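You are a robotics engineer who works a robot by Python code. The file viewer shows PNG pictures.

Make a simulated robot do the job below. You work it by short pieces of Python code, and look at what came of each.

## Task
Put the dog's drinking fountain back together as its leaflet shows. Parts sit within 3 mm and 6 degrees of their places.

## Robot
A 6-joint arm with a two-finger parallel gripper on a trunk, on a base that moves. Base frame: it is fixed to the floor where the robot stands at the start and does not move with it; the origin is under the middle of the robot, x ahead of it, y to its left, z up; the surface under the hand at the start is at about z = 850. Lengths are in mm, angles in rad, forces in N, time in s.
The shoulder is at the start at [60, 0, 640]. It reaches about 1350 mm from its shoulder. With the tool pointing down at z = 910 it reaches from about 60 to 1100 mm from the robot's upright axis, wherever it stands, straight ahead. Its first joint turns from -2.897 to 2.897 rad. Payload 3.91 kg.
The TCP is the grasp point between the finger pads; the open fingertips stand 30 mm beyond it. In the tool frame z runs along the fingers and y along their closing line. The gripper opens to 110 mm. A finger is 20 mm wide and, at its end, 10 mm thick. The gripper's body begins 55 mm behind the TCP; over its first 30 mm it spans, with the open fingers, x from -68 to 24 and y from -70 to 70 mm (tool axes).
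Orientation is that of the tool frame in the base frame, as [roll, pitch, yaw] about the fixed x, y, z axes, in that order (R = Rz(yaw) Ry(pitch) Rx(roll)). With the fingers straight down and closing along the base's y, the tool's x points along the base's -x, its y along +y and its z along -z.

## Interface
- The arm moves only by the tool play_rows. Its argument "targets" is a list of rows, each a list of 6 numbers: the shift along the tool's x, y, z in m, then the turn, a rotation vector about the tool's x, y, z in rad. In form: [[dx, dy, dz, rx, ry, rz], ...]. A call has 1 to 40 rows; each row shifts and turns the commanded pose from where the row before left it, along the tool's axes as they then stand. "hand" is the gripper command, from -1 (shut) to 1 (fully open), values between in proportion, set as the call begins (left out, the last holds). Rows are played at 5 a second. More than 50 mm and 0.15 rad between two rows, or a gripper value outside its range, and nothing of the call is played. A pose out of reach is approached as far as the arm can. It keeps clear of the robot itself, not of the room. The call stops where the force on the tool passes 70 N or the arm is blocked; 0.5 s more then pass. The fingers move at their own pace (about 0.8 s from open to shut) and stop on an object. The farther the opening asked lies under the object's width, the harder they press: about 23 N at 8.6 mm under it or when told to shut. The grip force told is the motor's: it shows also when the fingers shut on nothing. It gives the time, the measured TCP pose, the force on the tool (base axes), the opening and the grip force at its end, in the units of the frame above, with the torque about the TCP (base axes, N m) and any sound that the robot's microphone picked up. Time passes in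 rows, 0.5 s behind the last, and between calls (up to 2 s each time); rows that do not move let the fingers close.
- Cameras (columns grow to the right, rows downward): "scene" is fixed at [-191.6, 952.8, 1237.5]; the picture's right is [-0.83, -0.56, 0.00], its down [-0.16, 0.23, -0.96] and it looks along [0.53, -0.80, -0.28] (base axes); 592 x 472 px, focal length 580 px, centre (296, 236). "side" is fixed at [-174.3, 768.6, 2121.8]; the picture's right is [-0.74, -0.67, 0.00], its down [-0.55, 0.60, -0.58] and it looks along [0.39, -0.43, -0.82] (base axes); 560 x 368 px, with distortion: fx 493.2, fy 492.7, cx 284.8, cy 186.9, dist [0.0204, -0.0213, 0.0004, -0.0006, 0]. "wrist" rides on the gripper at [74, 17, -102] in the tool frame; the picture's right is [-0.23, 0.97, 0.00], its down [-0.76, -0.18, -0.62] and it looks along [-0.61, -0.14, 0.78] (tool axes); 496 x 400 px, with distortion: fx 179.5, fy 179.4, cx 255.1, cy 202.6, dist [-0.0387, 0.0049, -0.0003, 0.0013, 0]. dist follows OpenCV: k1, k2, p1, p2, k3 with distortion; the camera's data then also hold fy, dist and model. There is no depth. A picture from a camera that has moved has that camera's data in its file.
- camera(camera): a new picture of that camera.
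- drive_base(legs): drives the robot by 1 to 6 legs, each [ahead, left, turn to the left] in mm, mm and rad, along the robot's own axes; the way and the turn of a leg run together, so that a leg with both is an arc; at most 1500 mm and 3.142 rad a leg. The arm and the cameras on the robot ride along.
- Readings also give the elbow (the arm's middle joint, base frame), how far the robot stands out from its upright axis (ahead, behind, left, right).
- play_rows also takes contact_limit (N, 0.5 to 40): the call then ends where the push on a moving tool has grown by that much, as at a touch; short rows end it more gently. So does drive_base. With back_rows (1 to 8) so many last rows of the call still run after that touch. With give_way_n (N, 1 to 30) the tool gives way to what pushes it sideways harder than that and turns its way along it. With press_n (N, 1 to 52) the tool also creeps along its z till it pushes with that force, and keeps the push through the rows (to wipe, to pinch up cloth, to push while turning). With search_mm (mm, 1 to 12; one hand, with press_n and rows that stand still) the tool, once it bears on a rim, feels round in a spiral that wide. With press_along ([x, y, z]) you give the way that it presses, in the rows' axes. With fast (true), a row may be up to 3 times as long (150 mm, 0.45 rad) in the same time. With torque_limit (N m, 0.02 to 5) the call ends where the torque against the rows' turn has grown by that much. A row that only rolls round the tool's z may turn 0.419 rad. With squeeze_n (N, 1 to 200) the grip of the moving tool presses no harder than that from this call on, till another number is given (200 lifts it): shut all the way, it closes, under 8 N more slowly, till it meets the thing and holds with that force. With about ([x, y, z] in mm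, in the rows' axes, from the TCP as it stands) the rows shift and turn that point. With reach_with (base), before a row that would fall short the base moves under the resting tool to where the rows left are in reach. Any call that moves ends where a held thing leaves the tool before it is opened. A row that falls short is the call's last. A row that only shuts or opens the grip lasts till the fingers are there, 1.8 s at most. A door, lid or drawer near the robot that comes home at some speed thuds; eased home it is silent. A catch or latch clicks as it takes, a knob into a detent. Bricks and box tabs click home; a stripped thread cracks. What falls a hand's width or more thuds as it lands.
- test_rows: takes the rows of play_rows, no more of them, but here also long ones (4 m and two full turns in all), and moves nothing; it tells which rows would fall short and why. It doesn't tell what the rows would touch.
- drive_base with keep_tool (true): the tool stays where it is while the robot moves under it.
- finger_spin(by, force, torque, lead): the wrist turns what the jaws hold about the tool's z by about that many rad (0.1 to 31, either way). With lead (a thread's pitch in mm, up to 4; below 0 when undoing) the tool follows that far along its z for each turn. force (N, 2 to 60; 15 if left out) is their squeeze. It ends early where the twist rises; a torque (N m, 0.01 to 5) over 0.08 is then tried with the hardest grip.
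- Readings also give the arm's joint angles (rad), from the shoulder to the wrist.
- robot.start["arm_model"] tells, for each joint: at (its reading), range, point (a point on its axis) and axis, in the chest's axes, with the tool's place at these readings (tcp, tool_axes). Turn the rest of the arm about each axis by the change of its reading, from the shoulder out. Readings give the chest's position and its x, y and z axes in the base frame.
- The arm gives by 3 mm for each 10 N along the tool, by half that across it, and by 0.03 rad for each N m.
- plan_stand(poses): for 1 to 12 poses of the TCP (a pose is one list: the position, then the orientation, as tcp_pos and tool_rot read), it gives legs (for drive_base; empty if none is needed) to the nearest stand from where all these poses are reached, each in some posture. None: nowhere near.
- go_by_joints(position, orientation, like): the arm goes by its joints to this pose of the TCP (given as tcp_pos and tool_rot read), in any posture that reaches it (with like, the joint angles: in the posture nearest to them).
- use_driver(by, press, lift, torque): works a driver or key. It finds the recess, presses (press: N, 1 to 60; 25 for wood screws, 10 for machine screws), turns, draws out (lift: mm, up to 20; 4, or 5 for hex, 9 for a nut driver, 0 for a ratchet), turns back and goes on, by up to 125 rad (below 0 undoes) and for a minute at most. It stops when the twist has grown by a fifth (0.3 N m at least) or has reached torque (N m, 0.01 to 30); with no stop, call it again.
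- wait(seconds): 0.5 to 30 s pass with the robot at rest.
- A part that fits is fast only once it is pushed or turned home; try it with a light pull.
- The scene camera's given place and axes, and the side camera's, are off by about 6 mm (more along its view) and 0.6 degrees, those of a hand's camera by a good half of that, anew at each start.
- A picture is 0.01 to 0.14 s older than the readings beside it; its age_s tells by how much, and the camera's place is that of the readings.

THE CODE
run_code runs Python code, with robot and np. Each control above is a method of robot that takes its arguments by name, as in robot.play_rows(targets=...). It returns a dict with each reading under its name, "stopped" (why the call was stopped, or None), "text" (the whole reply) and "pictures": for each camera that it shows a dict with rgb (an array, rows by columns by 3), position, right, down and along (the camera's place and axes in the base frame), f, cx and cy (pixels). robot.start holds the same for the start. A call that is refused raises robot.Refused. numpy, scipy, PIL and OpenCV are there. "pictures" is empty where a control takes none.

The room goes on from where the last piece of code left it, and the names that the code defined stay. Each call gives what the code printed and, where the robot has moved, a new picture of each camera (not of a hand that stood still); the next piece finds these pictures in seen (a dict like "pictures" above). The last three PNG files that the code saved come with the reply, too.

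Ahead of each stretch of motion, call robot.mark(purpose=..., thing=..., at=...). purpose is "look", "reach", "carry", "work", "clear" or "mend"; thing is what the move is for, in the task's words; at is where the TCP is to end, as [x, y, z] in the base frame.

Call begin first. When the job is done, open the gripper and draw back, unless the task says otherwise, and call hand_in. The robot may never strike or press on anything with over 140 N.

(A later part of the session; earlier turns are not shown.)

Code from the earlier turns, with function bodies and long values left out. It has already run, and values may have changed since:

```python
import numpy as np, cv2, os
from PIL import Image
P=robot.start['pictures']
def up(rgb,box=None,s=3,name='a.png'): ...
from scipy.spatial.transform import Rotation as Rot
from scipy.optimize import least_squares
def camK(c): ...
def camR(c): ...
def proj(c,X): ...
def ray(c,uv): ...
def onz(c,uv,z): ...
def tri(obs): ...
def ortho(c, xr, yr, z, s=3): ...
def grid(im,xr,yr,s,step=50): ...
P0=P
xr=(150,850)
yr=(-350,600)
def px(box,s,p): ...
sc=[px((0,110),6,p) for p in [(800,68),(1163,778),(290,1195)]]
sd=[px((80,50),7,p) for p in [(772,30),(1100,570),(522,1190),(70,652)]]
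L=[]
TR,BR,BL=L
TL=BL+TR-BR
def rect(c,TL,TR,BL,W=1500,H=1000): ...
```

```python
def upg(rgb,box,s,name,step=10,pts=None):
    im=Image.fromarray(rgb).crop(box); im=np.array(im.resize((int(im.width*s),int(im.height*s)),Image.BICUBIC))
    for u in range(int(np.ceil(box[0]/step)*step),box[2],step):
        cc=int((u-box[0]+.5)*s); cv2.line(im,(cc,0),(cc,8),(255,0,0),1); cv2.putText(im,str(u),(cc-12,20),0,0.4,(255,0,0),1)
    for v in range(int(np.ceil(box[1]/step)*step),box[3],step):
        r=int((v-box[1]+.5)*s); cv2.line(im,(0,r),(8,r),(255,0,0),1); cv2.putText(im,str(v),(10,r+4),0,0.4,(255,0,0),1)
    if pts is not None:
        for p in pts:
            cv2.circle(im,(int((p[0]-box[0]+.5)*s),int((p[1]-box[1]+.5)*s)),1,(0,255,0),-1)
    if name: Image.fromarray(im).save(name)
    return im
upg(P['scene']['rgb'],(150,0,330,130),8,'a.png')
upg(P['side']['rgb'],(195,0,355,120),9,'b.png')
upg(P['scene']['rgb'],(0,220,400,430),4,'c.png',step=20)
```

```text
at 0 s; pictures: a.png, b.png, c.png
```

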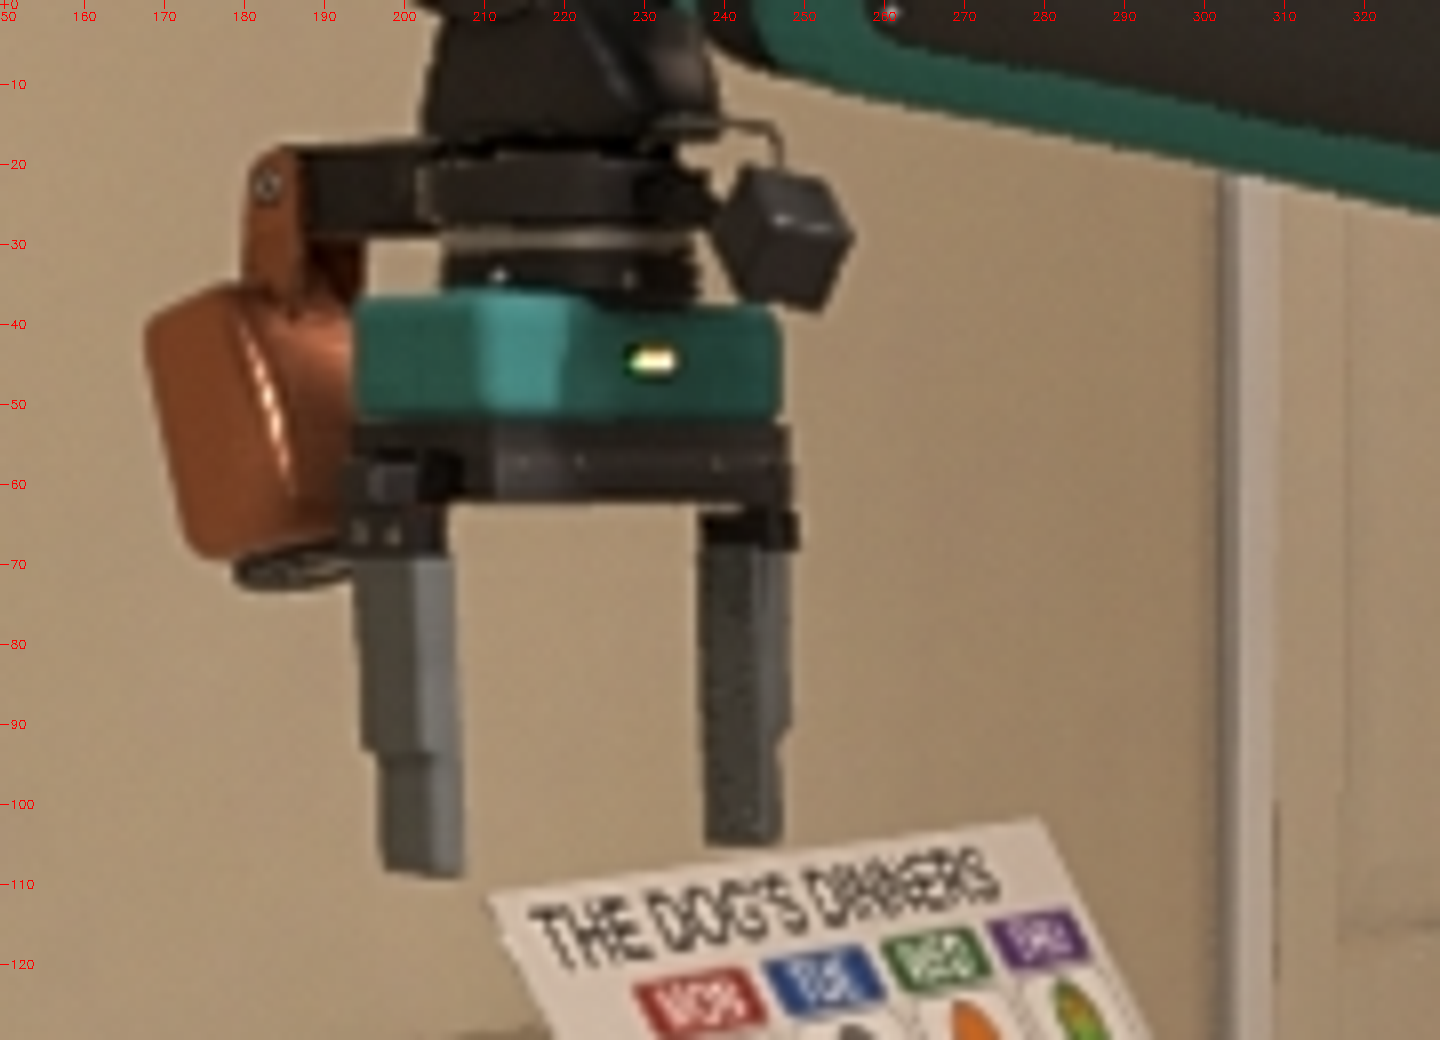

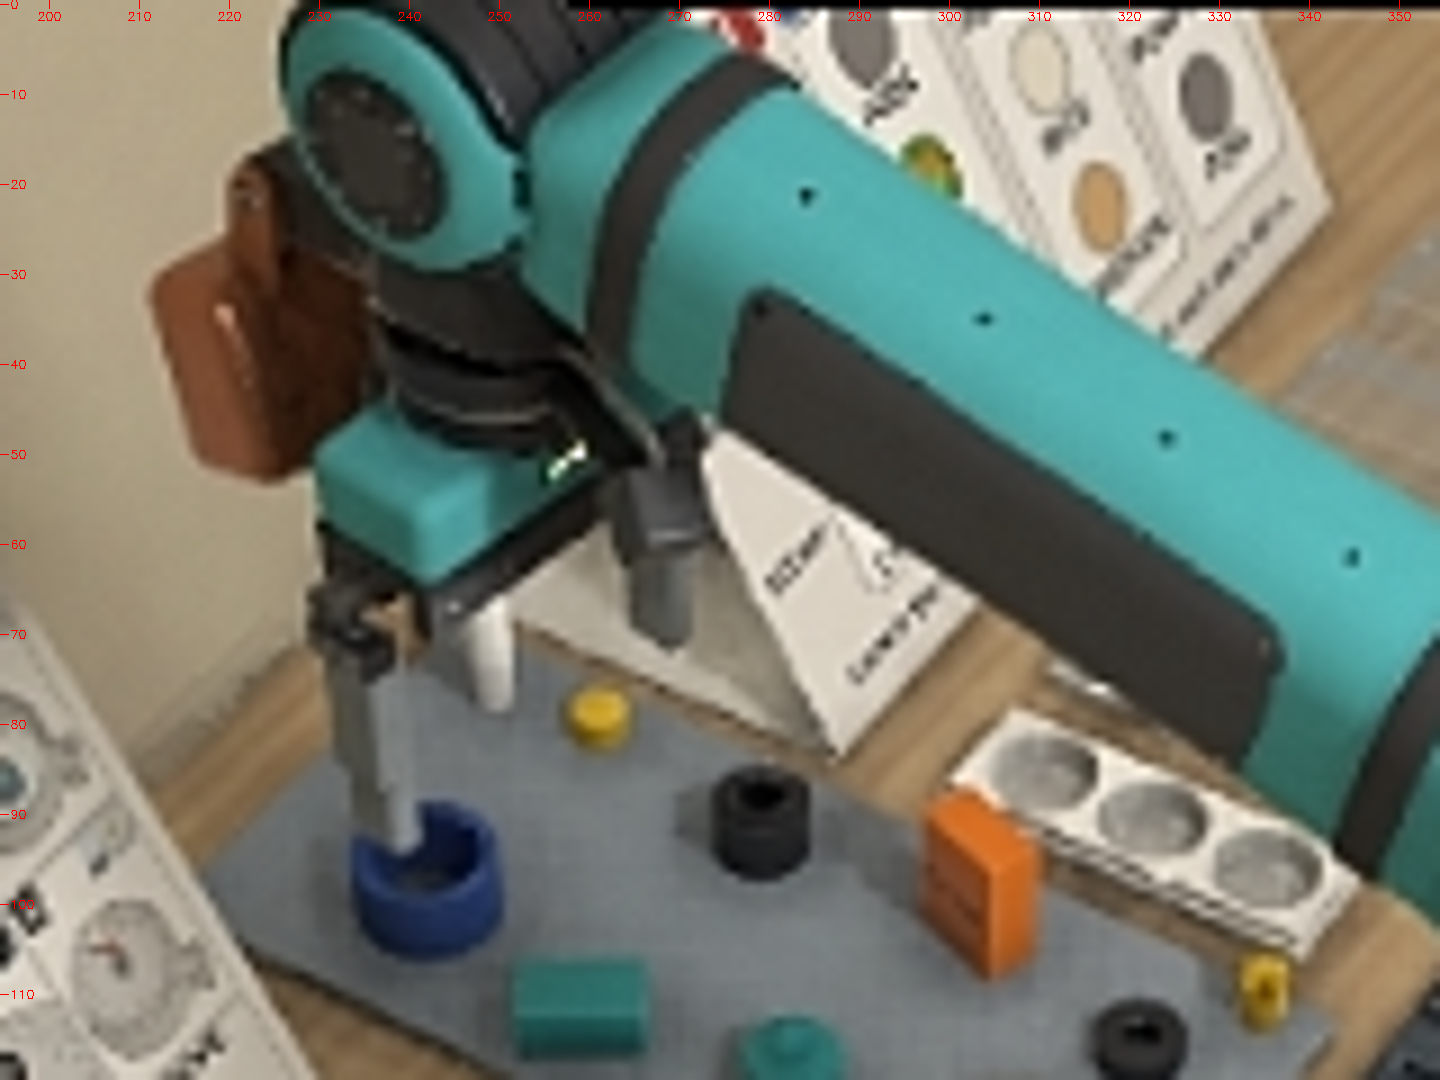

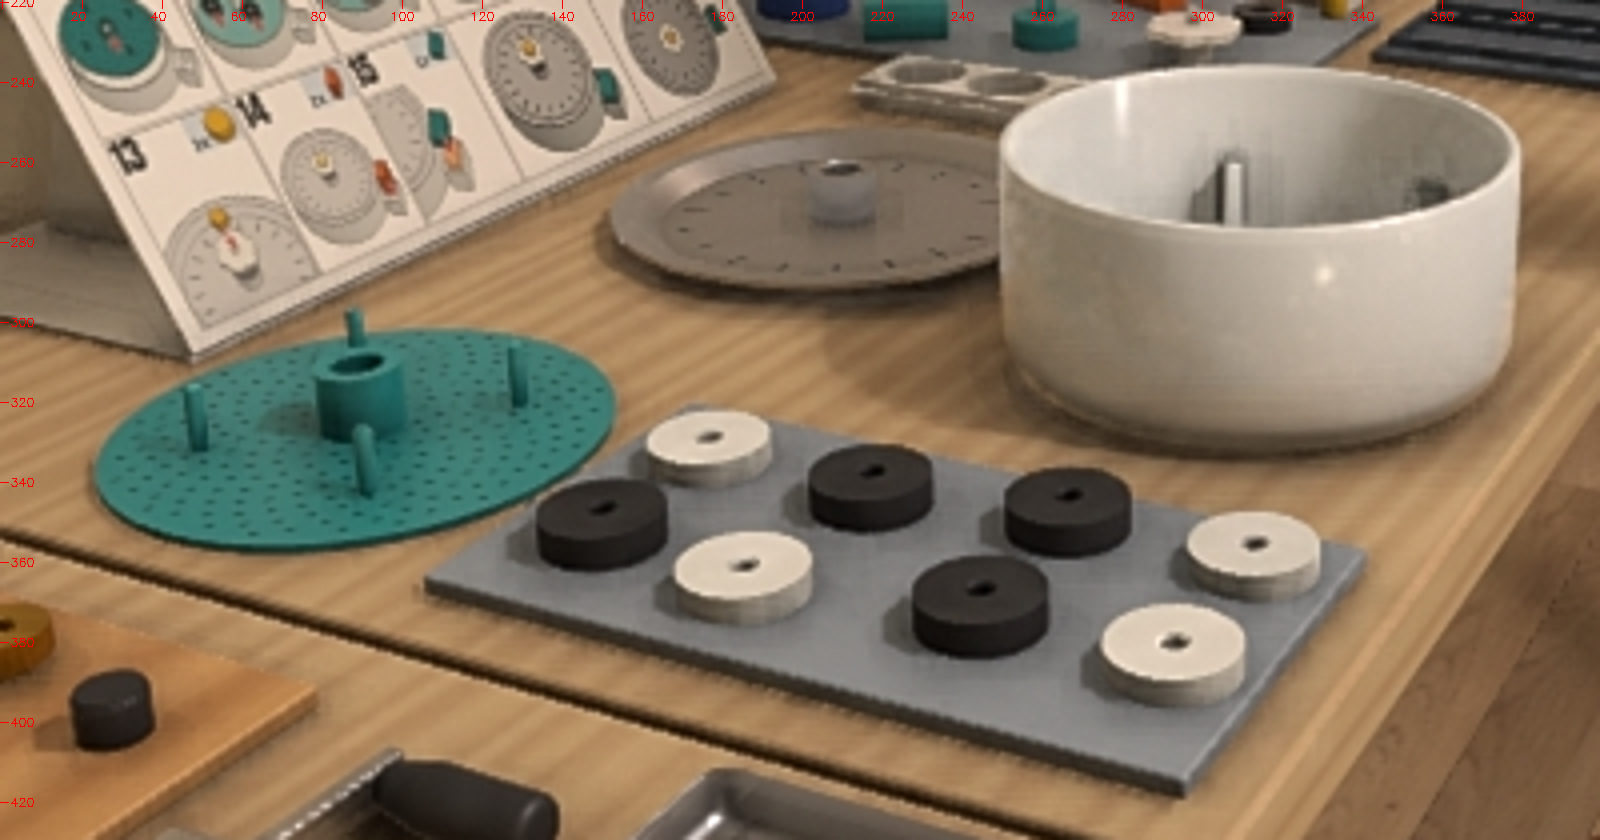

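```python
def T_of(r):
    return Rot.from_euler('xyz',r['tool_rot']).as_matrix(), np.array(r['tcp_pos'],float)
R0,t0=T_of(robot.start)
w=P['wrist']
print('cam in tool',R0.T@(w['position']-t0)); print(camR(w)@R0)
tips=np.array([[x,y,30] for y in (-65,-55,55,65) for x in (-10,10)],float)
tw=tips@R0.T+t0
uv=proj(w,tw); print(np.c_[tips,uv])
a=upg(w['rgb'],(160,160,220,220),12,None,5,uv); b=upg(w['rgb'],(310,135,370,195),12,None,5,uv)
Image.fromarray(np.hstack([a,b])).save('a.png')
uv=proj(P['scene'],tw)
a=upg(P['scene']['rgb'],(190,85,255,120),16,None,5,uv)
Image.fromarray(a).save('b.png')
upg(w['rgb'],(90,30,280,245),7,'c.png',10)
```

```text
cam in tool [  73.3948767    16.00589504 -102.02805202]
[[-0.22847754  0.97354834  0.00128467]
 [-0.76004765 -0.17754713 -0.62514366]
 [-0.60837948 -0.1438077   0.78050865]]
[[-10.         -65.          30.         190.8016552  197.45072559]
 [ 10.         -65.          30.         180.56799547 179.40689199]
 [-10.         -55.          30.         200.7385219  195.46587069]
 [ 10.         -55.          30.         191.15238316 177.06375218]
 [-10.          55.          30.         324.02204972 171.19989823]
 [ 10.          55.          30.         324.05035002 148.57115548]
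 [-10.          65.          30.         336.37667676 168.80397029]
 [ 10.          65.          30.         337.47983141 145.78498541]]
at 0 s; pictures: a.png, b.png, c.png
```

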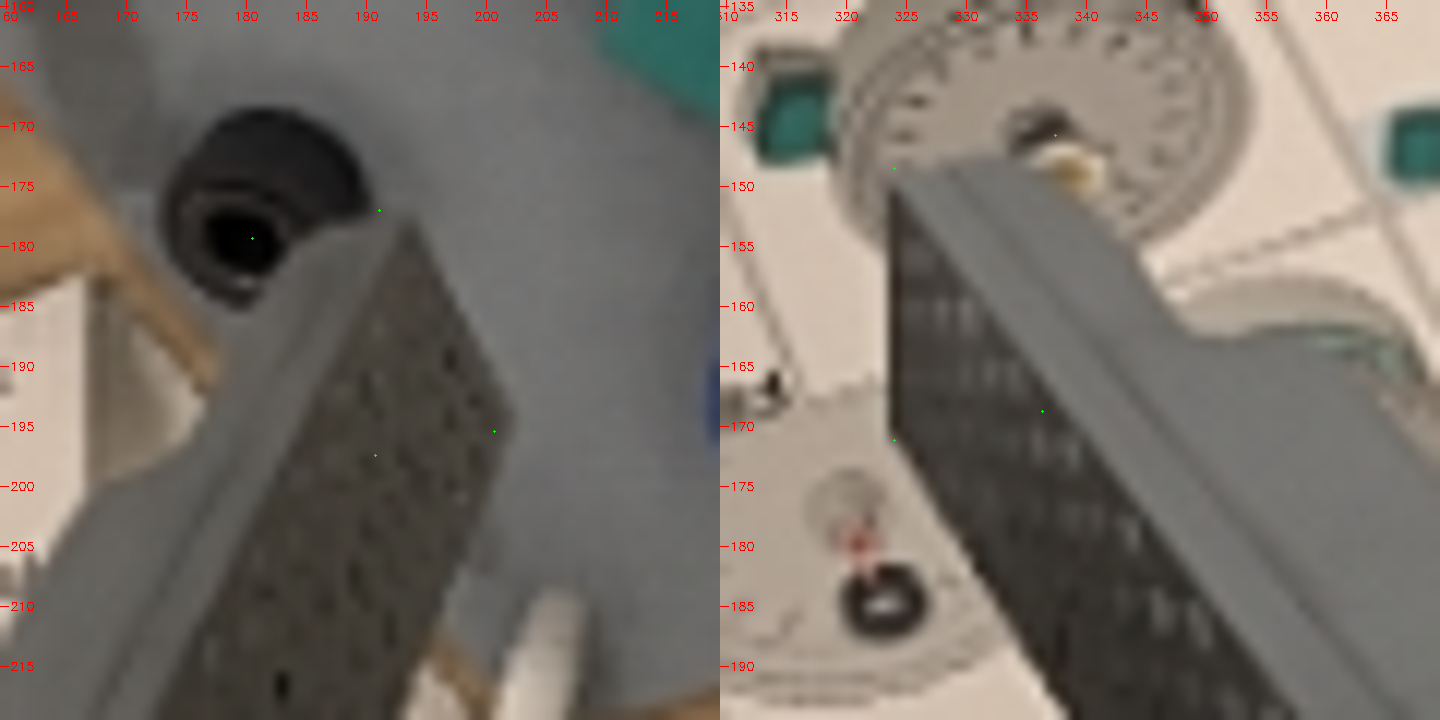

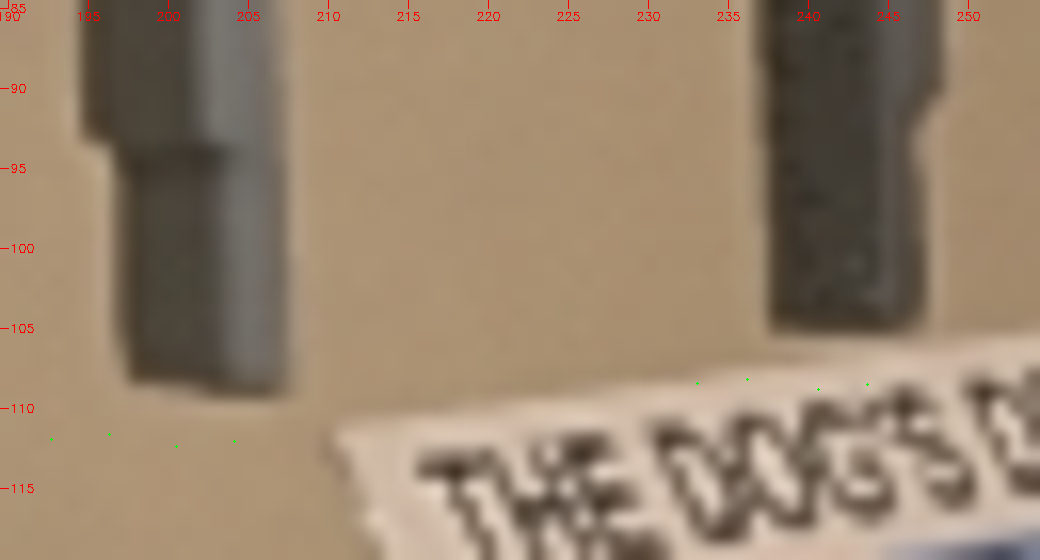

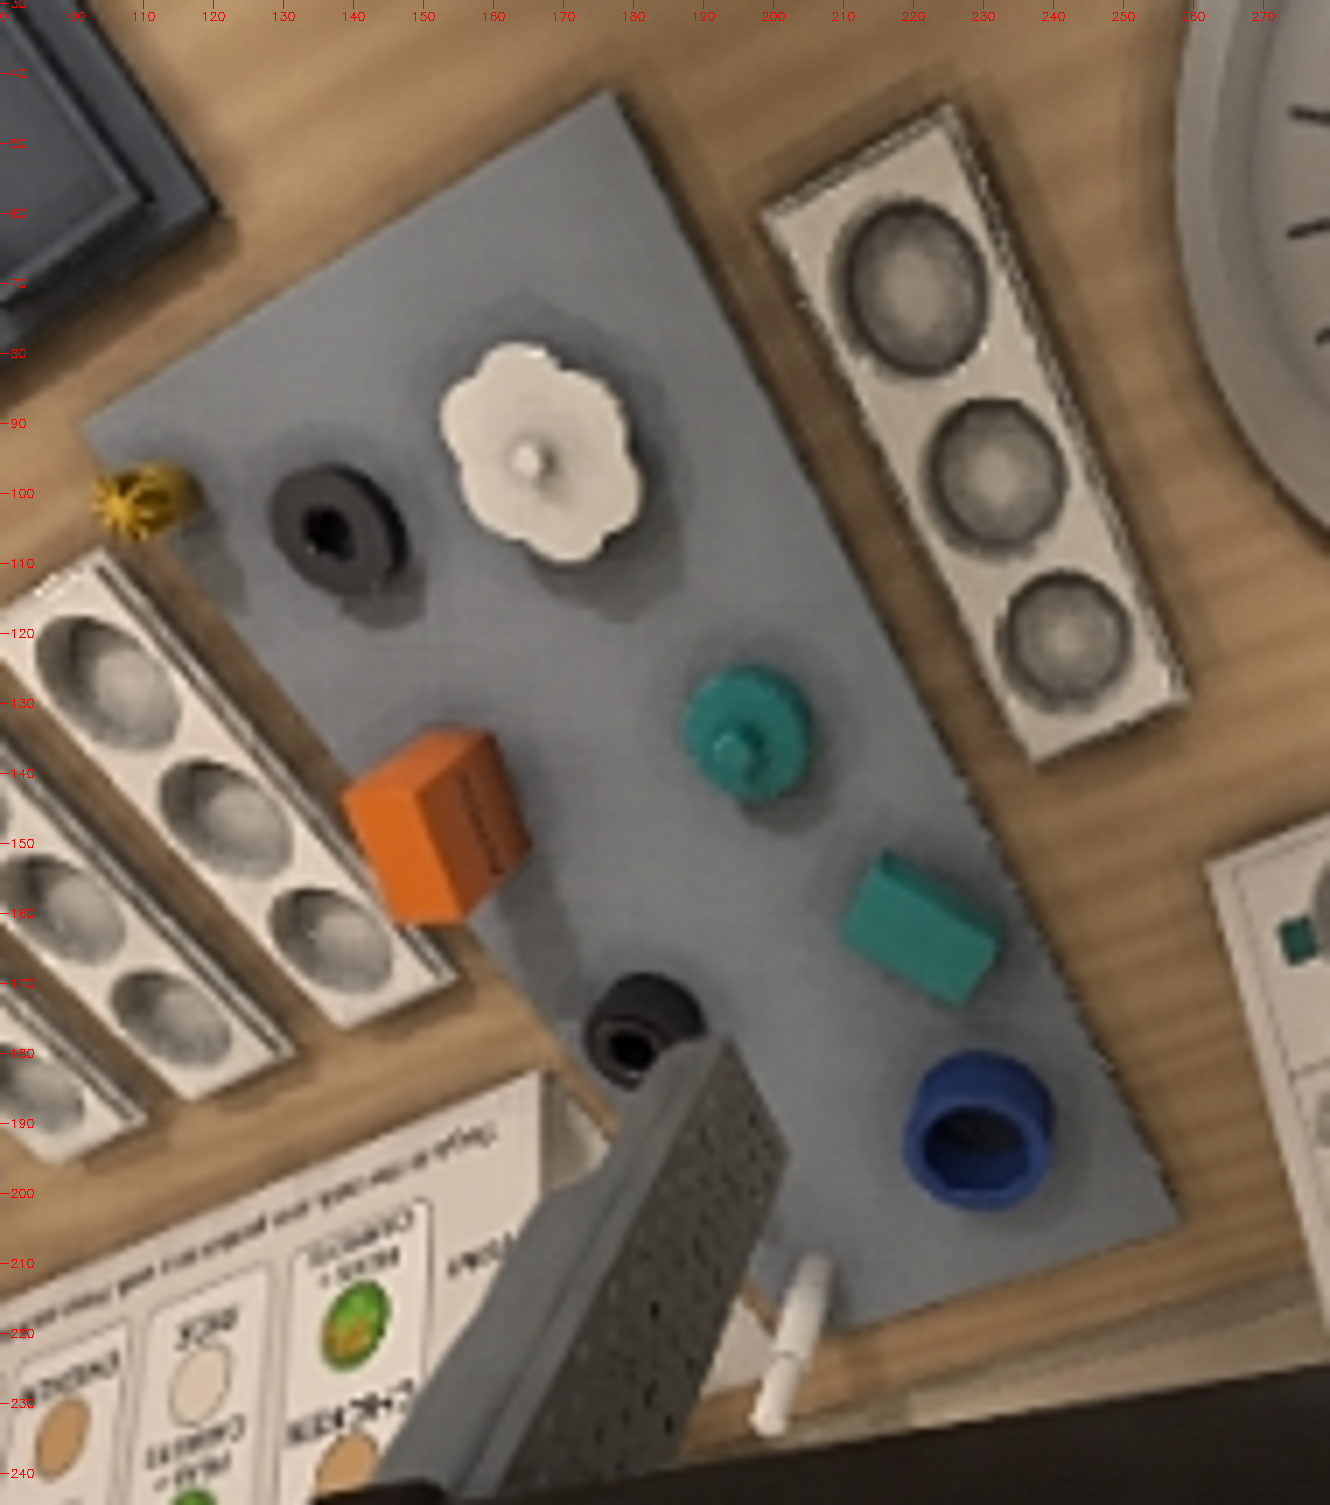

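```python
SA=lambda p:px((170,165),8,p); SC=lambda p:px((0,220),4,p); SL=lambda p:px((0,110),6,p); SG=lambda p:px((150,0),8,p)
DB=lambda p:px((205,60),9,p); DC=lambda p:px((135,140),6,p); DL=lambda p:px((80,50),7,p); DG=lambda p:px((195,0),9,p)
W3=lambda p:px((0,0),3,p); W7=lambda p:px((90,30),7,p)
OB={ # name: scene, side, wrist
'riser_top':(SA((301,85)),None,W7((768,1420))),
'ycap_top':(SA((445,335)),DB((510,170)),None),
'pump_top':(SA((658,337)),DB((674,250)),W7((630,1050))),
'blue_top':(SA((246,367)),DB((337,310)),W7((975,1143))),
'nipple_top':(SA((731,430)),DB((702,494)),W7((733,747))),
'flower_top':(SA((1024,455)),DB((927,578)),W7((529,460))),
'seal_top':(SA((1163,461)),DB((1050,492)),W7((325,531))),
'imp_top':(SA((1310,385)),DB((1176,434)),W7((122,507))),
'bat_a':(SA((866,262)),DB((836,264)),W7((460,922))),
'bat_b':(SA((958,275)),DB((905,328)),W7((412,770))),
'bat_c':(SA((1016,266)),DB((954,307)),W7((342,797))),
'bat_d':(SA((925,253)),DB((880,245)),W7((392,920))),
'mat_a':(SA((1397,480)),DB((1246,490)),W7((82,430))),
'mat_b':(None,DB((985,812)),W7((610,90))),
'mat_c':(None,DB((105,345)),W7((1183,1218))),
'din_BL':(SA((742,380)),DB((748,215)),W7((540,1070))),
'din_BR':(SA((1212,155)),DG((1333,205)),W3((228,665))),
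'din_TL':(SG((488,895)),None,None),
'egg_a':(SA((345,612)),DB((393,708)),W7((1188,695))),
'egg_b':(SA((460,548)),DB((478,620)),W7((1035,765))),
'egg_c':(None,DB((855,797)),W7((762,215))),
'lid_top':(SC((843,168)),DC((657,236)),W3((947,157))),
'tray_top':(SC((361,364)),DC((255,592)),None),
'leaf_TR':(SL((800,68)),DL((772,30)),None),
'leaf_BR':(SL((1163,778)),DL((1100,570)),W7((1207,865))),
'leaf_BL':(SL((290,1195)),DL((522,1190)),W3((1350,243))),
'tcap_a':(SA((366,440)),DB((424,477)),W7((1000,938))),
'tcap_b':(SA((537,437)),DB((560,472)),W7((881,870))),
'tcap_c':(None,DB((557,420)),W7((840,935))),
'tcap_d':(None,DB((430,422)),W7((957,1005))),
}
for i,(a,b) in enumerate(zip([(709,437),(603,509),(872,471),(744,566),(1069,495),(982,589),(1255,543),(1174,641)],[(529,711),(449,821),(649,792),(550,908),(793,847),(716,973),(923,926),(845,1051)])):
    OB['disc%d'%i]=(SC(a),DC(b),None)
for i,(a,b) in enumerate(zip([(425,578),(1183,780),(1366,550),(692,404)],[(326,860),(833,1185),(1011,918),(521,622)])):
    OB['dmat%d'%i]=(SC(a),DC(b),None)
OB.pop('din_TL')
def adj(c,d,Rt=None):
    c=dict(c); R=camR(c)
    R2=Rot.from_rotvec(d[3:6]).as_matrix()@R   # correction in camera axes
    c['position']=np.array(c['position'],float)+R.T@d[:3]
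    c['right'],c['down'],c['along']=R2
    return c
names=list(OB); cams=[P0['scene'],P0['side'],P0['wrist']]
X0=np.array([tri([(c,u) for c,u in zip(cams,OB[n]) if u is not None])[0] for n in names])
known=[(2,[-10,-55,30],(202.5,195.0),.5),(2,[10,-55,30],(193.2,177.0),.5),(2,[-10,55,30],(323.5,171.0),.5),(2,[10,55,30],(323.5,148.8),.5),
       (0,[10,55,30],(207.6,109.0),.7),(0,[-10,-55,30],(237.4,105.2),.7),(0,[10,-65,30],(247.3,105.2),.7),(0,[-10,65,30],(197.2,108.4),.7),
       (1,[10,55,30],DG((420,843)),1.2),(1,[10,-55,30],DG((672,648)),1.2)]
def res(p):
    cs=[adj(c,p[6*i:6*i+6]) for i,c in enumerate(cams)]
    X=p[18:].reshape(-1,3); r=[]
    for k in range(3):
        idx=[i for i,n in enumerate(names) if OB[n][k] is not None]
        r.append(((proj(cs[k],X[idx])-np.array([OB[names[i]][k] for i in idx]))/0.4).ravel())
    for k,x,u,s in known: r.append((proj(cs[k],R0@np.array(x)+t0)[0]-u)/s)
    for k,s in enumerate((1,1,.55)):
        r.append(p[6*k:6*k+3]/(np.array([4,4,7])*s)); r.append(p[6*k+3:6*k+6]/(0.007*s))
    mi=[i for i,n in enumerate(names) if 'mat' in n]
    r.append((X[mi,2]-X[mi,2].mean())/0.5)
    return np.concatenate(r)
s=least_squares(res,np.r_[np.zeros(18),X0.ravel()],loss='soft_l1',x_scale=np.r_[np.tile([1,1,1,.002,.002,.002],3),np.ones(X0.size)])
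D=s.x[:18].reshape(3,6); print(np.round(D,4))
XP=dict(zip(names,s.x[18:].reshape(-1,3)))
cs=[adj(c,D[i]) for i,c in enumerate(cams)]
for n in names: print(n,np.round(XP[n],1),[None if u is None else np.round(proj(c,XP[n])[0]-u,1).tolist() for c,u in zip(cs,OB[n])])
for k,x,u,s_ in known: print(k,x,np.round(proj(cs[k],R0@np.array(x)+t0)[0]-u,1))
```

```text
[[ 8.93000e-02 -4.35500e-01 -5.14260e+00  6.90000e-03  5.60000e-03
   2.70000e-03]
 [-6.21100e-01 -1.66070e+00  1.06002e+01  4.40000e-03 -3.00000e-04
  -1.70000e-03]
 [-2.77100e-01  6.90000e-02 -3.18200e+00  3.80000e-03  2.50000e-03
  -3.00000e-04]]
riser_top [ 846.8 -163.4  953.3] [[0.4, 0.1], None, [0.3, 0.2]]
ycap_top [ 799.9 -176.   872.6] [[0.1, 0.0], [-0.1, -0.0], None]
pump_top [ 710.5 -177.2  884.3] [[0.2, -0.0], [0.0, 0.2], [0.1, 0.2]]
blue_top [781.5 -62.5 888. ] [[0.2, 0.0], [0.2, 0.3], [0.2, 0.9]]
nipple_top [613.3 -88.  887.5] [[0.0, 0.0], [0.3, -0.2], [0.2, 0.0]]
flower_top [ 524.1 -110.1  888.5] [[0.1, 0.1], [-0.5, -0.1], [-0.1, -0.1]]
seal_top [ 526.5 -189.6  869.1] [[0.3, -0.2], [0.3, 0.1], [0.4, 0.1]]
imp_top [ 504.2 -235.   885.2] [[-0.4, 0.3], [0.0, -0.8], [-0.1, -0.2]]
bat_a [ 637.1 -188.8  916.1] [[-0.0, -0.0], [-0.0, 0.2], [-0.1, 0.1]]
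bat_b [ 588.2 -171.3  922. ] [[0.6, -0.1], [-0.2, 1.4], [0.0, 0.3]]
bat_c [ 589.7 -200.6  918.1] [[-0.4, 0.2], [-0.4, -0.2], [-0.6, -0.2]]
bat_d [ 630.9 -210.5  915.6] [[-0.4, 0.0], [0.6, -0.0], [-0.0, -0.1]]
mat_a [ 482.5 -254.8  855. ] [[0.1, -0.2], [0.0, -0.9], [0.2, -0.2]]
mat_b [451.9 -60.5 855.1] [None, [-0.5, 0.1], [-0.2, -0.0]]
mat_c [858.9  -3.2 855.2] [None, [-0.6, 1.5], [-2.3, 0.1]]
din_BL [ 723.1 -235.8  855.7] [[-0.2, 0.0], [0.2, -0.1], [0.0, -0.1]]
din_BR [ 793.3 -647.4  854.7] [[-0.0, -0.1], [0.3, 0.3], [0.1, 0.2]]
egg_a [638.2  54.4 864. ] [[-0.2, -0.1], [0.2, 0.6], [-0.2, 0.1]]
egg_b [ 6.468e+02 -1.000e-01  8.671e+02] [[-1.3, 0.1], [0.2, -0.7], [-0.1, -0.4]]
egg_c [487.3 -30.2 862.5] [None, [-0.2, 0.1], [-0.1, -0.0]]
lid_top [526.1 183.6 874.9] [[0.2, 0.2], [0.6, -0.2], [0.7, 0.2]]
tray_top [518.  462.2 878.6] [[-0.1, -0.0], [0.3, -0.0], None]
leaf_TR [ 846.1   72.7 1113.1] [[-0.3, -0.0], [0.5, -0.0], None]
leaf_BR [700.8  48.6 855.2] [[0.2, 0.1], [-0.2, -0.9], [0.2, -0.1]]
leaf_BL [631.2 460.9 853.1] [[-0.1, -0.1], [0.0, 0.1], [-0.1, -0.1]]
tcap_a [698.6 -25.1 885.3] [[0.4, 0.1], [0.1, -0.2], [0.6, 0.2]]
tcap_b [664.  -59.6 884.2] [[-0.1, -0.0], [-0.6, 0.1], [-0.6, -0.1]]
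tcap_c [686.  -83.3 879.4] [None, [-0.1, -0.0], [-0.1, -0.0]]
tcap_d [725.1 -53.4 874.3] [None, [-0.2, -0.0], [-0.1, -0.1]]
disc0 [382.1 415.6 866.6] [[-0.0, -0.0], [0.0, 0.0], None]
disc1 [367.8 479.1 869. ] [[0.0, 0.0], [-0.0, -0.0], None]
disc2 [309.9 408.1 870.2] [[-0.0, -0.0], [0.1, 0.0], None]
disc3 [304.4 476.8 866.1] [[-0.0, -0.0], [0.0, 0.0], None]
disc4 [242.3 383.5 870. ] [[-0.1, -0.0], [0.2, 0.0], None]
disc5 [226.9 449.7 869.7] [[-0.0, -0.0], [0.0, 0.0], None]
disc6 [174.5 371.2 866.8] [[-0.0, -0.0], [0.1, 0.0], None]
disc7 [161.8 437.  866.5] [[0.1, 0.0], [-0.2, -0.0], None]
dmat0 [401.3 527.5 855. ] [[0.1, -0.2], [-0.3, 0.2], None]
dmat1 [128.3 481.3 855. ] [[0.1, -0.2], [-0.3, 0.2], None]
dmat2 [151.4 337.2 855.4] [[-0.1, 0.4], [0.1, -0.4], None]
dmat3 [425.3 382.4 855.3] [[0.1, 0.2], [-0.3, -0.2], None]
2 [-10, -55, 30] [ 0.  -0.1]
2 [10, -55, 30] [ 0.  -0.1]
2 [-10, 55, 30] [-0.  0.]
2 [10, 55, 30] [-0.1  0.1]
0 [10, 55, 30] [ 0.4 -0.5]
0 [-10, -55, 30] [-0.5 -0.3]
0 [10, -65, 30] [ 0.1 -0.2]
0 [-10, 65, 30] [-0.5  0. ]
1 [10, 55, 30] [ 0.4 -0.3]
1 [10, -55, 30] [-0.1  0.9]
at 0 s; pictures: none, as the robot has not moved
```

```python
from scipy.ndimage import map_coordinates, gaussian_filter
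def circ(c,r,n=90,a0=0,a1=2*np.pi,R=None):
    a=np.linspace(a0,a1,n,endpoint=False); p=np.c_[r*np.cos(a),r*np.sin(a),0*a]
    if R is not None: p=p@R.T
    return np.asarray(c,float)+p
def show(c,X,pad=12,size=700,name=None,col=(255,0,0),box=None,gamma=1.0):
    uv=proj(c,np.vstack(X))
    if box is None:
        m=(uv.min(0)+uv.max(0))/2; h=(uv.max(0)-uv.min(0)).max()/2+pad
        box=(int(m[0]-h),int(m[1]-h),int(m[0]-h)+int(2*h),int(m[1]-h)+int(2*h))
    s=size/(box[2]-box[0])
    rgb=c['rgb'] if gamma==1 else (255*(c['rgb']/255.)**gamma).astype(np.uint8)
    im=np.array(Image.fromarray(rgb).crop(box).resize((size,int(round((box[3]-box[1])*s))),Image.BICUBIC))
    for p in uv:
        cv2.circle(im,(int((p[0]-box[0]+.5)*s*16-8),int((p[1]-box[1]+.5)*s*16-8)),14,col,-1,cv2.LINE_AA,4)
    cv2.putText(im,str(box),(4,14),0,0.45,(255,255,0),1)
    if name: Image.fromarray(im).save(name)
    return im
def sheet(ims,name,cols=3):
    h=max(i.shape[0] for i in ims); w=max(i.shape[1] for i in ims); rows=(len(ims)+cols-1)//cols
    S=np.zeros((rows*h,cols*w,3),np.uint8)
    for k,i in enumerate(ims): S[k//cols*h:k//cols*h+i.shape[0],k%cols*w:k%cols*w+i.shape[1]]=i
    Image.fromarray(S).save(name)
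def fitcirc_px(obs,p0,fixz=None):
    # obs: list of (cam, uv array); circle horizontal
    def f(p):
        z=p[2] if fixz is None else fixz
        r=[]
        for c,uv in obs:
            Q=onz(c,uv,z); r.append(np.hypot(Q[:,0]-p[0],Q[:,1]-p[1])-p[3])
        return np.concatenate(r+[[1e-4*(p[2]-p0[2])]])
    s=least_squares(f,p0); return np.round(s.x,1),np.round(np.std(s.fun),2)
CS,CD,CW=cs
rimS=[SC(p) for p in [(1000,155),(1050,106),(1260,65),(1470,106),(1520,155),(1460,212),(1260,238),(1060,210)]]
rimD=[DC(p) for p in [(770,470),(850,328),(1000,282),(1150,335),(1224,480),(1150,620),(990,670),(840,615)]]
print(fitcirc_px([(CS,rimS),(CD,rimD)],[280,200,950,110]))
ringD=[DC(p) for p in [(941,555),(991,513),(1040,557),(990,600)]]
for z in (855,858,861): print(fitcirc_px([(CD,ringD)],[280,200,z,25],z))
pump=XP['pump_top']
def stack(xy,spec): return [circ([xy[0],xy[1],z],r,40) for z,r in spec]
MOD={'pump':(XP['pump_top'],[(855,18),(879,18),(885,14),(885,9)]),
'imp':(XP['imp_top'],[(855,8),(871,8),(885,8)]),
'cover':(XP['nipple_top'],[(855,19),(873,19),(887.5,5)]),
'blue':(XP['blue_top'],[(855,28),(888,28),(888,20)]),
'riser':(XP['riser_top'],[(855,8.5),(918,8.5),(953,6.5)]),
'seal':(XP['seal_top'],[(855,18),(869,18),(869,8)]),
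'flower':(XP['flower_top'],[(855,11),(877,28),(888.5,4)]),
'ycap':(XP['ycap_top'],[(855,11),(870,11)])}
ims=[]
for k in ['pump','imp','cover','blue']:
    for c in cs: ims.append(show(c,stack(*MOD[k]),6,380,gamma=.7))
sheet(ims,'a.png')
ims=[]
for k in ['riser','seal','flower','ycap']:
    for c in cs: ims.append(show(c,stack(*MOD[k]),6,380,gamma=.7))
sheet(ims,'b.png')
```

```text
(array([279.5, 204. , 939.8, 105.4]), np.float64(2.09))
(array([281.2, 203.6, 855. ,  24.2]), np.float64(0.09))
(array([280.1, 204.9, 858. ,  24.2]), np.float64(0.09))
(array([279.1, 206.3, 861. ,  24.1]), np.float64(0.09))
at 0 s; pictures: a.png, b.png
```

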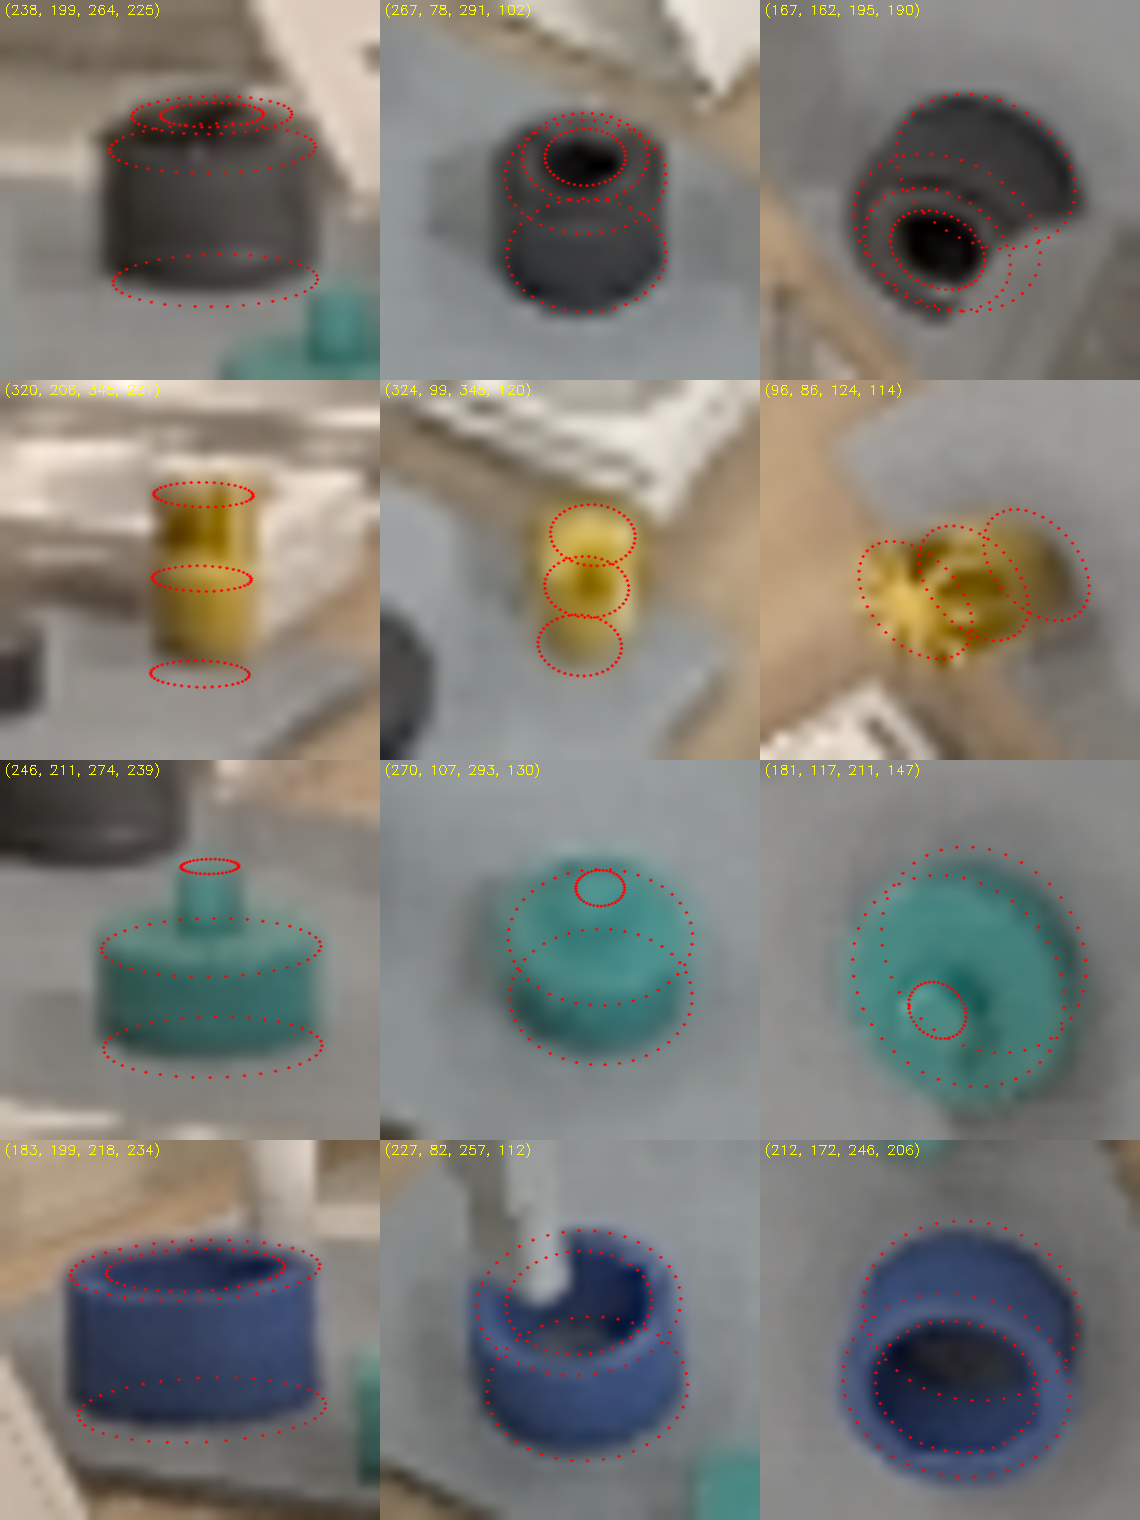

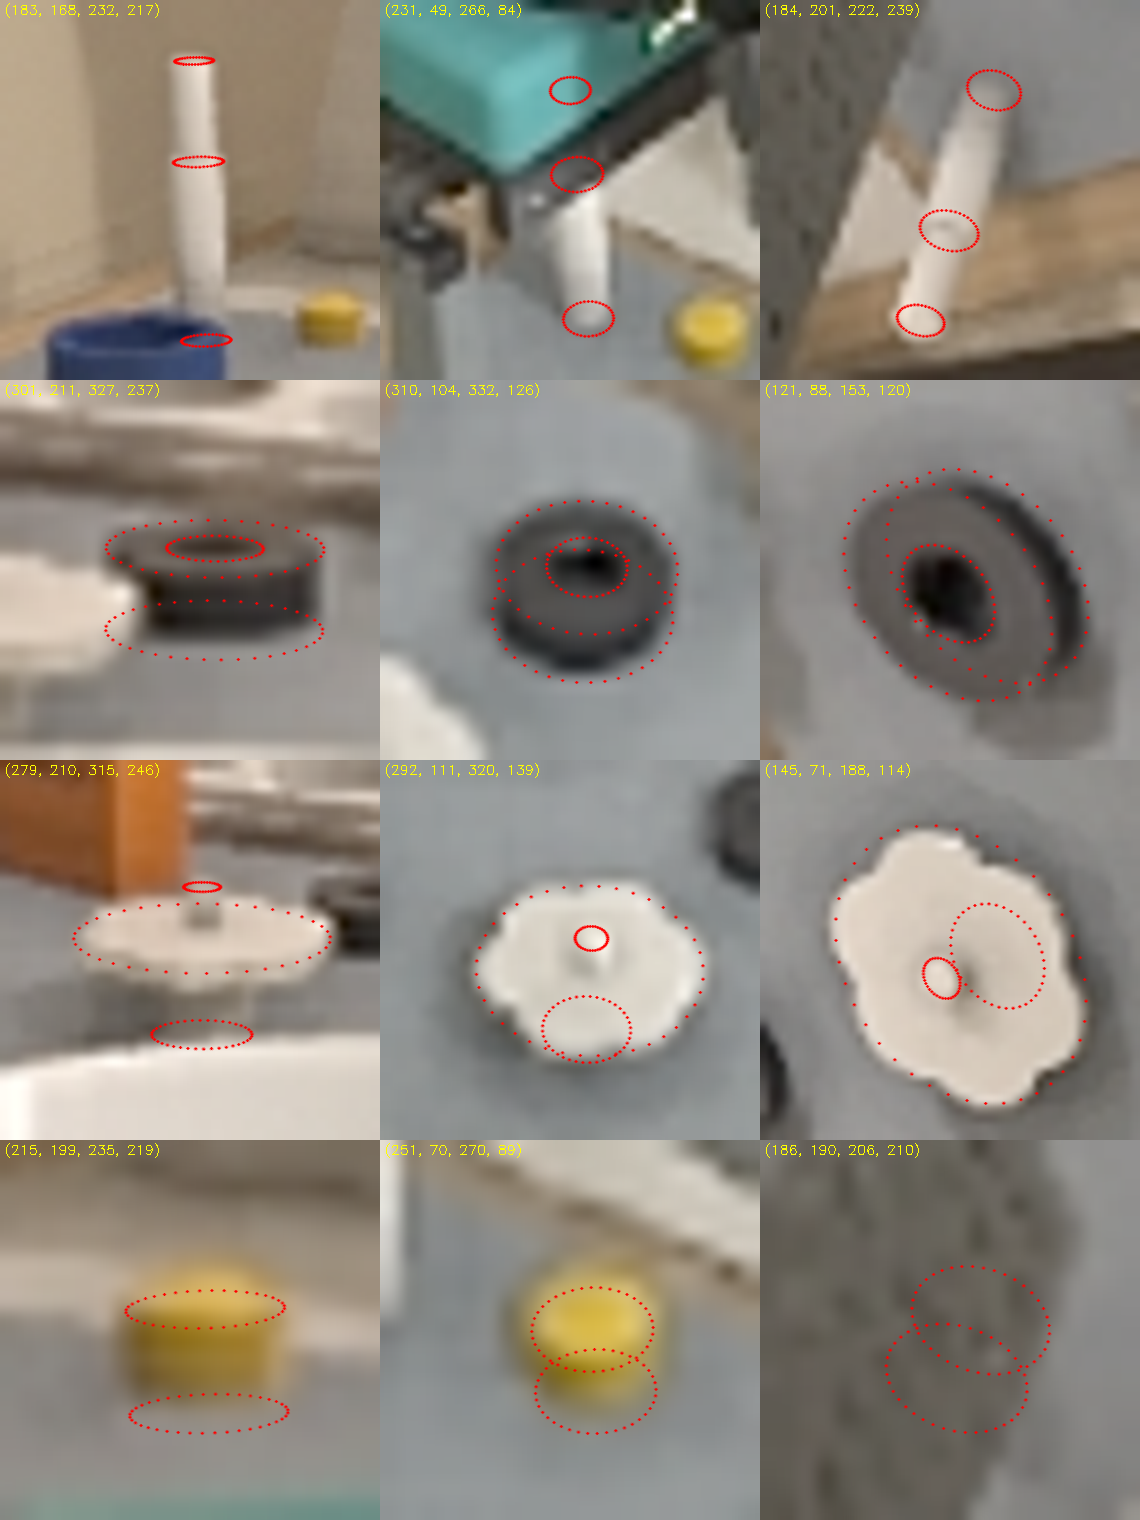

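```python
from scipy.spatial.transform import Slerp
RD=np.diag([-1.,1,-1])
def RY(psi,tilt=0.):
    # psi: yaw in deg; tilt: deg about the tool's y (closing line)
    return Rot.from_euler('z',psi,degrees=True).as_matrix()@RD@Rot.from_euler('y',tilt,degrees=True).as_matrix()
LAST=robot.start; LOG=[]
def cur(): return T_of(LAST)
def hand_of(w): return float(np.clip(w/55.-1,-1,1))
def brief(r):
    print('t',r['time'],'pos',r['tcp_pos'],'rot',r['tool_rot'],'F',r['ft_force'],'M',r['moment'],'w',r['gripper_width'],'gf',r['gripper_force'],'stop',r['stopped'])
    extra=[l for l in r['text'].split('\n') if l.split(':')[0] not in ('time','tcp_pos','tool_rot','ft_force','moment','gripper_width','gripper_force','joint angles','elbow','robot x, y, heading','stands out','chest position','chest axes')]
    if extra: print('   ',extra)
def rows_from(poses,R,t):
    rows=[]
    for R2,t2 in poses:
        rows.append(list(R.T@(t2-t)/1000)+list(Rot.from_matrix(R.T@R2).as_rotvec())); R,t=R2,t2
    return [[float(x) for x in r] for r in rows]
def plan(way,Rend=None,vmax=42.,wmax=0.13,blend=40.,rot_span=(0.,1.),start=None,acc=16.,vend=0.):
    R,t=cur() if start is None else start
    if Rend is None: Rend=R
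    pts=[t]+[np.array(p,float) for p in way]
    dense=[pts[0]]
    for i in range(1,len(pts)-1):
        a,b,c=pts[i-1],pts[i],pts[i+1]
        la,lc=np.linalg.norm(b-a),np.linalg.norm(c-b)
        p0=b+(a-b)/la*min(blend,la*(.5 if i>1 else .7)); p2=b+(c-b)/lc*min(blend,lc*(.5 if i<len(pts)-2 else .7))
        dense+=list(np.linspace(dense[-1],p0,30)[1:])
        for u in np.linspace(0,1,20)[1:]: dense.append((1-u)**2*p0+2*u*(1-u)*b+u*u*p2)
    dense+=list(np.linspace(dense[-1],pts[-1],30)[1:]); dense=np.array(dense)
    sl=np.r_[0,np.cumsum(np.linalg.norm(np.diff(dense,axis=0),axis=1)+1e-9)]; Ltot=sl[-1]
    rv=Rot.from_matrix(R.T@Rend).as_rotvec()
    for n in range(1,200):
        k=np.arange(n); v=np.minimum(np.minimum((k+.7)*acc,(n-k-.3)*acc+vend),vmax)
        if v.sum()<Ltot: continue
        s=np.cumsum(v)/v.sum(); f=np.clip((s-rot_span[0])/(rot_span[1]-rot_span[0]),0,1)
        if np.diff(np.r_[0,f]).max()*np.linalg.norm(rv)<=wmax: break
    return [(R@Rot.from_rotvec(rv*fi).as_matrix(),np.array([np.interp(si*Ltot,sl,dense[:,j]) for j in range(3)])) for si,fi in zip(s,f)]
def play(rows,**kw):
    global LAST
    r=robot.play_rows(targets=rows,**kw); LAST=r; LOG.append(r); brief(r); return r
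def go(way,Rend=None,w=None,still=0,kw={},**pk):
    poses=plan(way,Rend,**pk); rows=rows_from(poses,*cur())+[[0.]*6]*still
    k=dict(kw)
    if w is not None: k['hand']=hand_of(w)
    assert len(rows)<=40,len(rows)
    return play(rows,**k)
def test(way,Rend=None,**pk):
    poses=plan(way,Rend,**pk); rows=rows_from(poses,*cur())
    r=robot.test_rows(targets=rows); print(len(rows),r['text'][:400]); return poses
_=test([[700,-170,1010],[710.5,-177,955]],RY(12))
robot.mark(purpose='reach',thing='pump body of the drinking fountain',at=[710.5,-177,897])
r=go([[708,-175,1010],[710.5,-177,955]],RY(12),w=62,still=1)
print(r['pictures'].keys())
```

```text
11 every row is in reach
t 3.5 pos [709.8, -178.2, 957.6] rot [-3.139, 0.006, -2.931] F [-0.6, -0.6, 0.1] M [0.03, 0.0, 0.03] w 62.3 gf 0.0 stop None
    ["joints allow a turn about the tool's z of: [3.491, -2.443]"]
dict_keys([])
at 4 s; pictures: scene, wrist, side
```

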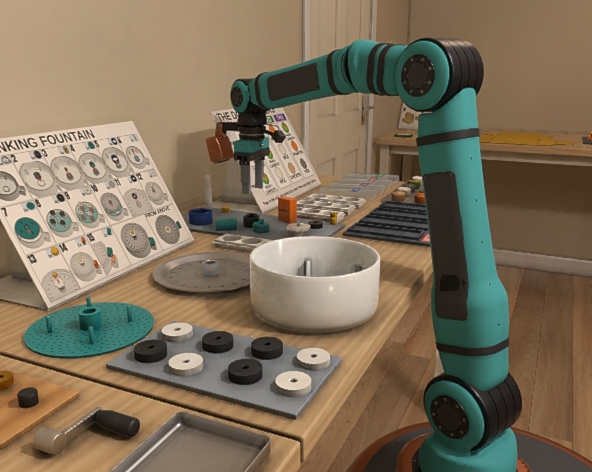

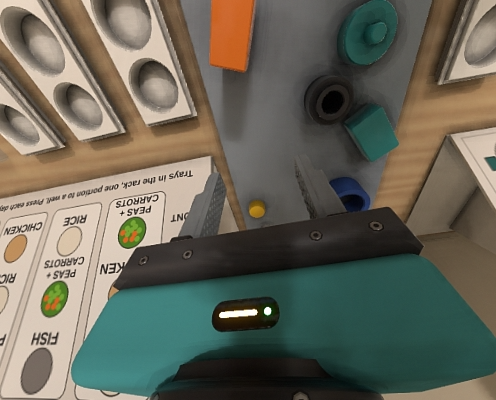

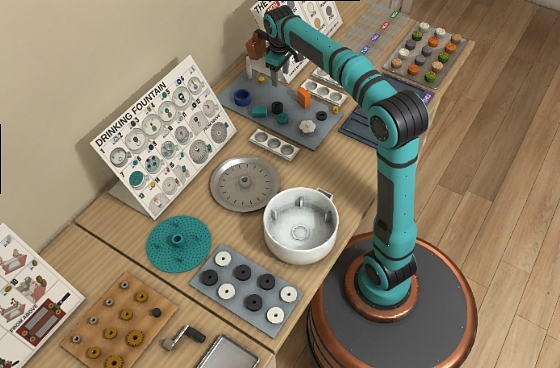

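```python
print(r['text'])
P1=dict(seen)
print({k:v for k,v in P1['wrist'].items() if k!='rgb'})
a=upg(P0['side']['rgb'],(205,50,365,170),5,None); b=upg(P1['side']['rgb'],(205,50,365,170),5,None)
c=upg(P0['scene']['rgb'],(180,150,350,250),4.7,None); d=upg(P1['scene']['rgb'],(180,150,350,250),4.7,None)
sheet([a,b,c,d],'a.png',2)
up(P1['wrist']['rgb'],(130,0,430,260),5,'b.png')
df=np.abs(P0['side']['rgb'].astype(int)-P1['side']['rgb']).max(2); df2=np.abs(P0['scene']['rgb'].astype(int)-P1['scene']['rgb']).max(2)
sheet([np.repeat(np.clip(x*4,0,255).astype(np.uint8)[...,None],3,2) for x in (df,df2)],'c.png',2)
```

```text
time: 3.5
tcp_pos: [709.8, -178.2, 957.6]
tool_rot: [-3.139, 0.006, -2.931]
ft_force: [-0.6, -0.6, 0.1]
moment: [0.03, 0.0, 0.03]
gripper_width: 62.3
gripper_force: 0.0
joint angles: [0.269, 0.129, 0.0, 1.63, 0.002, 1.374, -0.482]
elbow: [179.6, -35.0, 1222.1]
joints allow a turn about the tool's z of: [3.491, -2.443]
robot x, y, heading: [4.6, 2.6, -0.0]
stands out: [831.0, 305.0, 305.0, 305.0]
chest position: [61.6, -0.6, 638.6]
chest axes: [[1.0, 0.0, -0.0036], [0.0, 1.0, 0.0008], [0.0036, -0.0008, 1.0]]
{'position': array([ 633.1, -178.5, 1058.1]), 'right': array([0.0179, 0.9998, 0.    ]), 'down': array([ 0.7788, -0.014 ,  0.6271]), 'along': array([ 0.627 , -0.0112, -0.779 ]), 'f': 179.5, 'cx': 255.1, 'cy': 202.6, 'fy': 179.4, 'dist': array([-0.0387,  0.0049, -0.0003,  0.0013,  0.    ]), 'model': 'radial', 'age_s': 0.05}
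at 4 s; pictures: a.png, b.png, c.png
```

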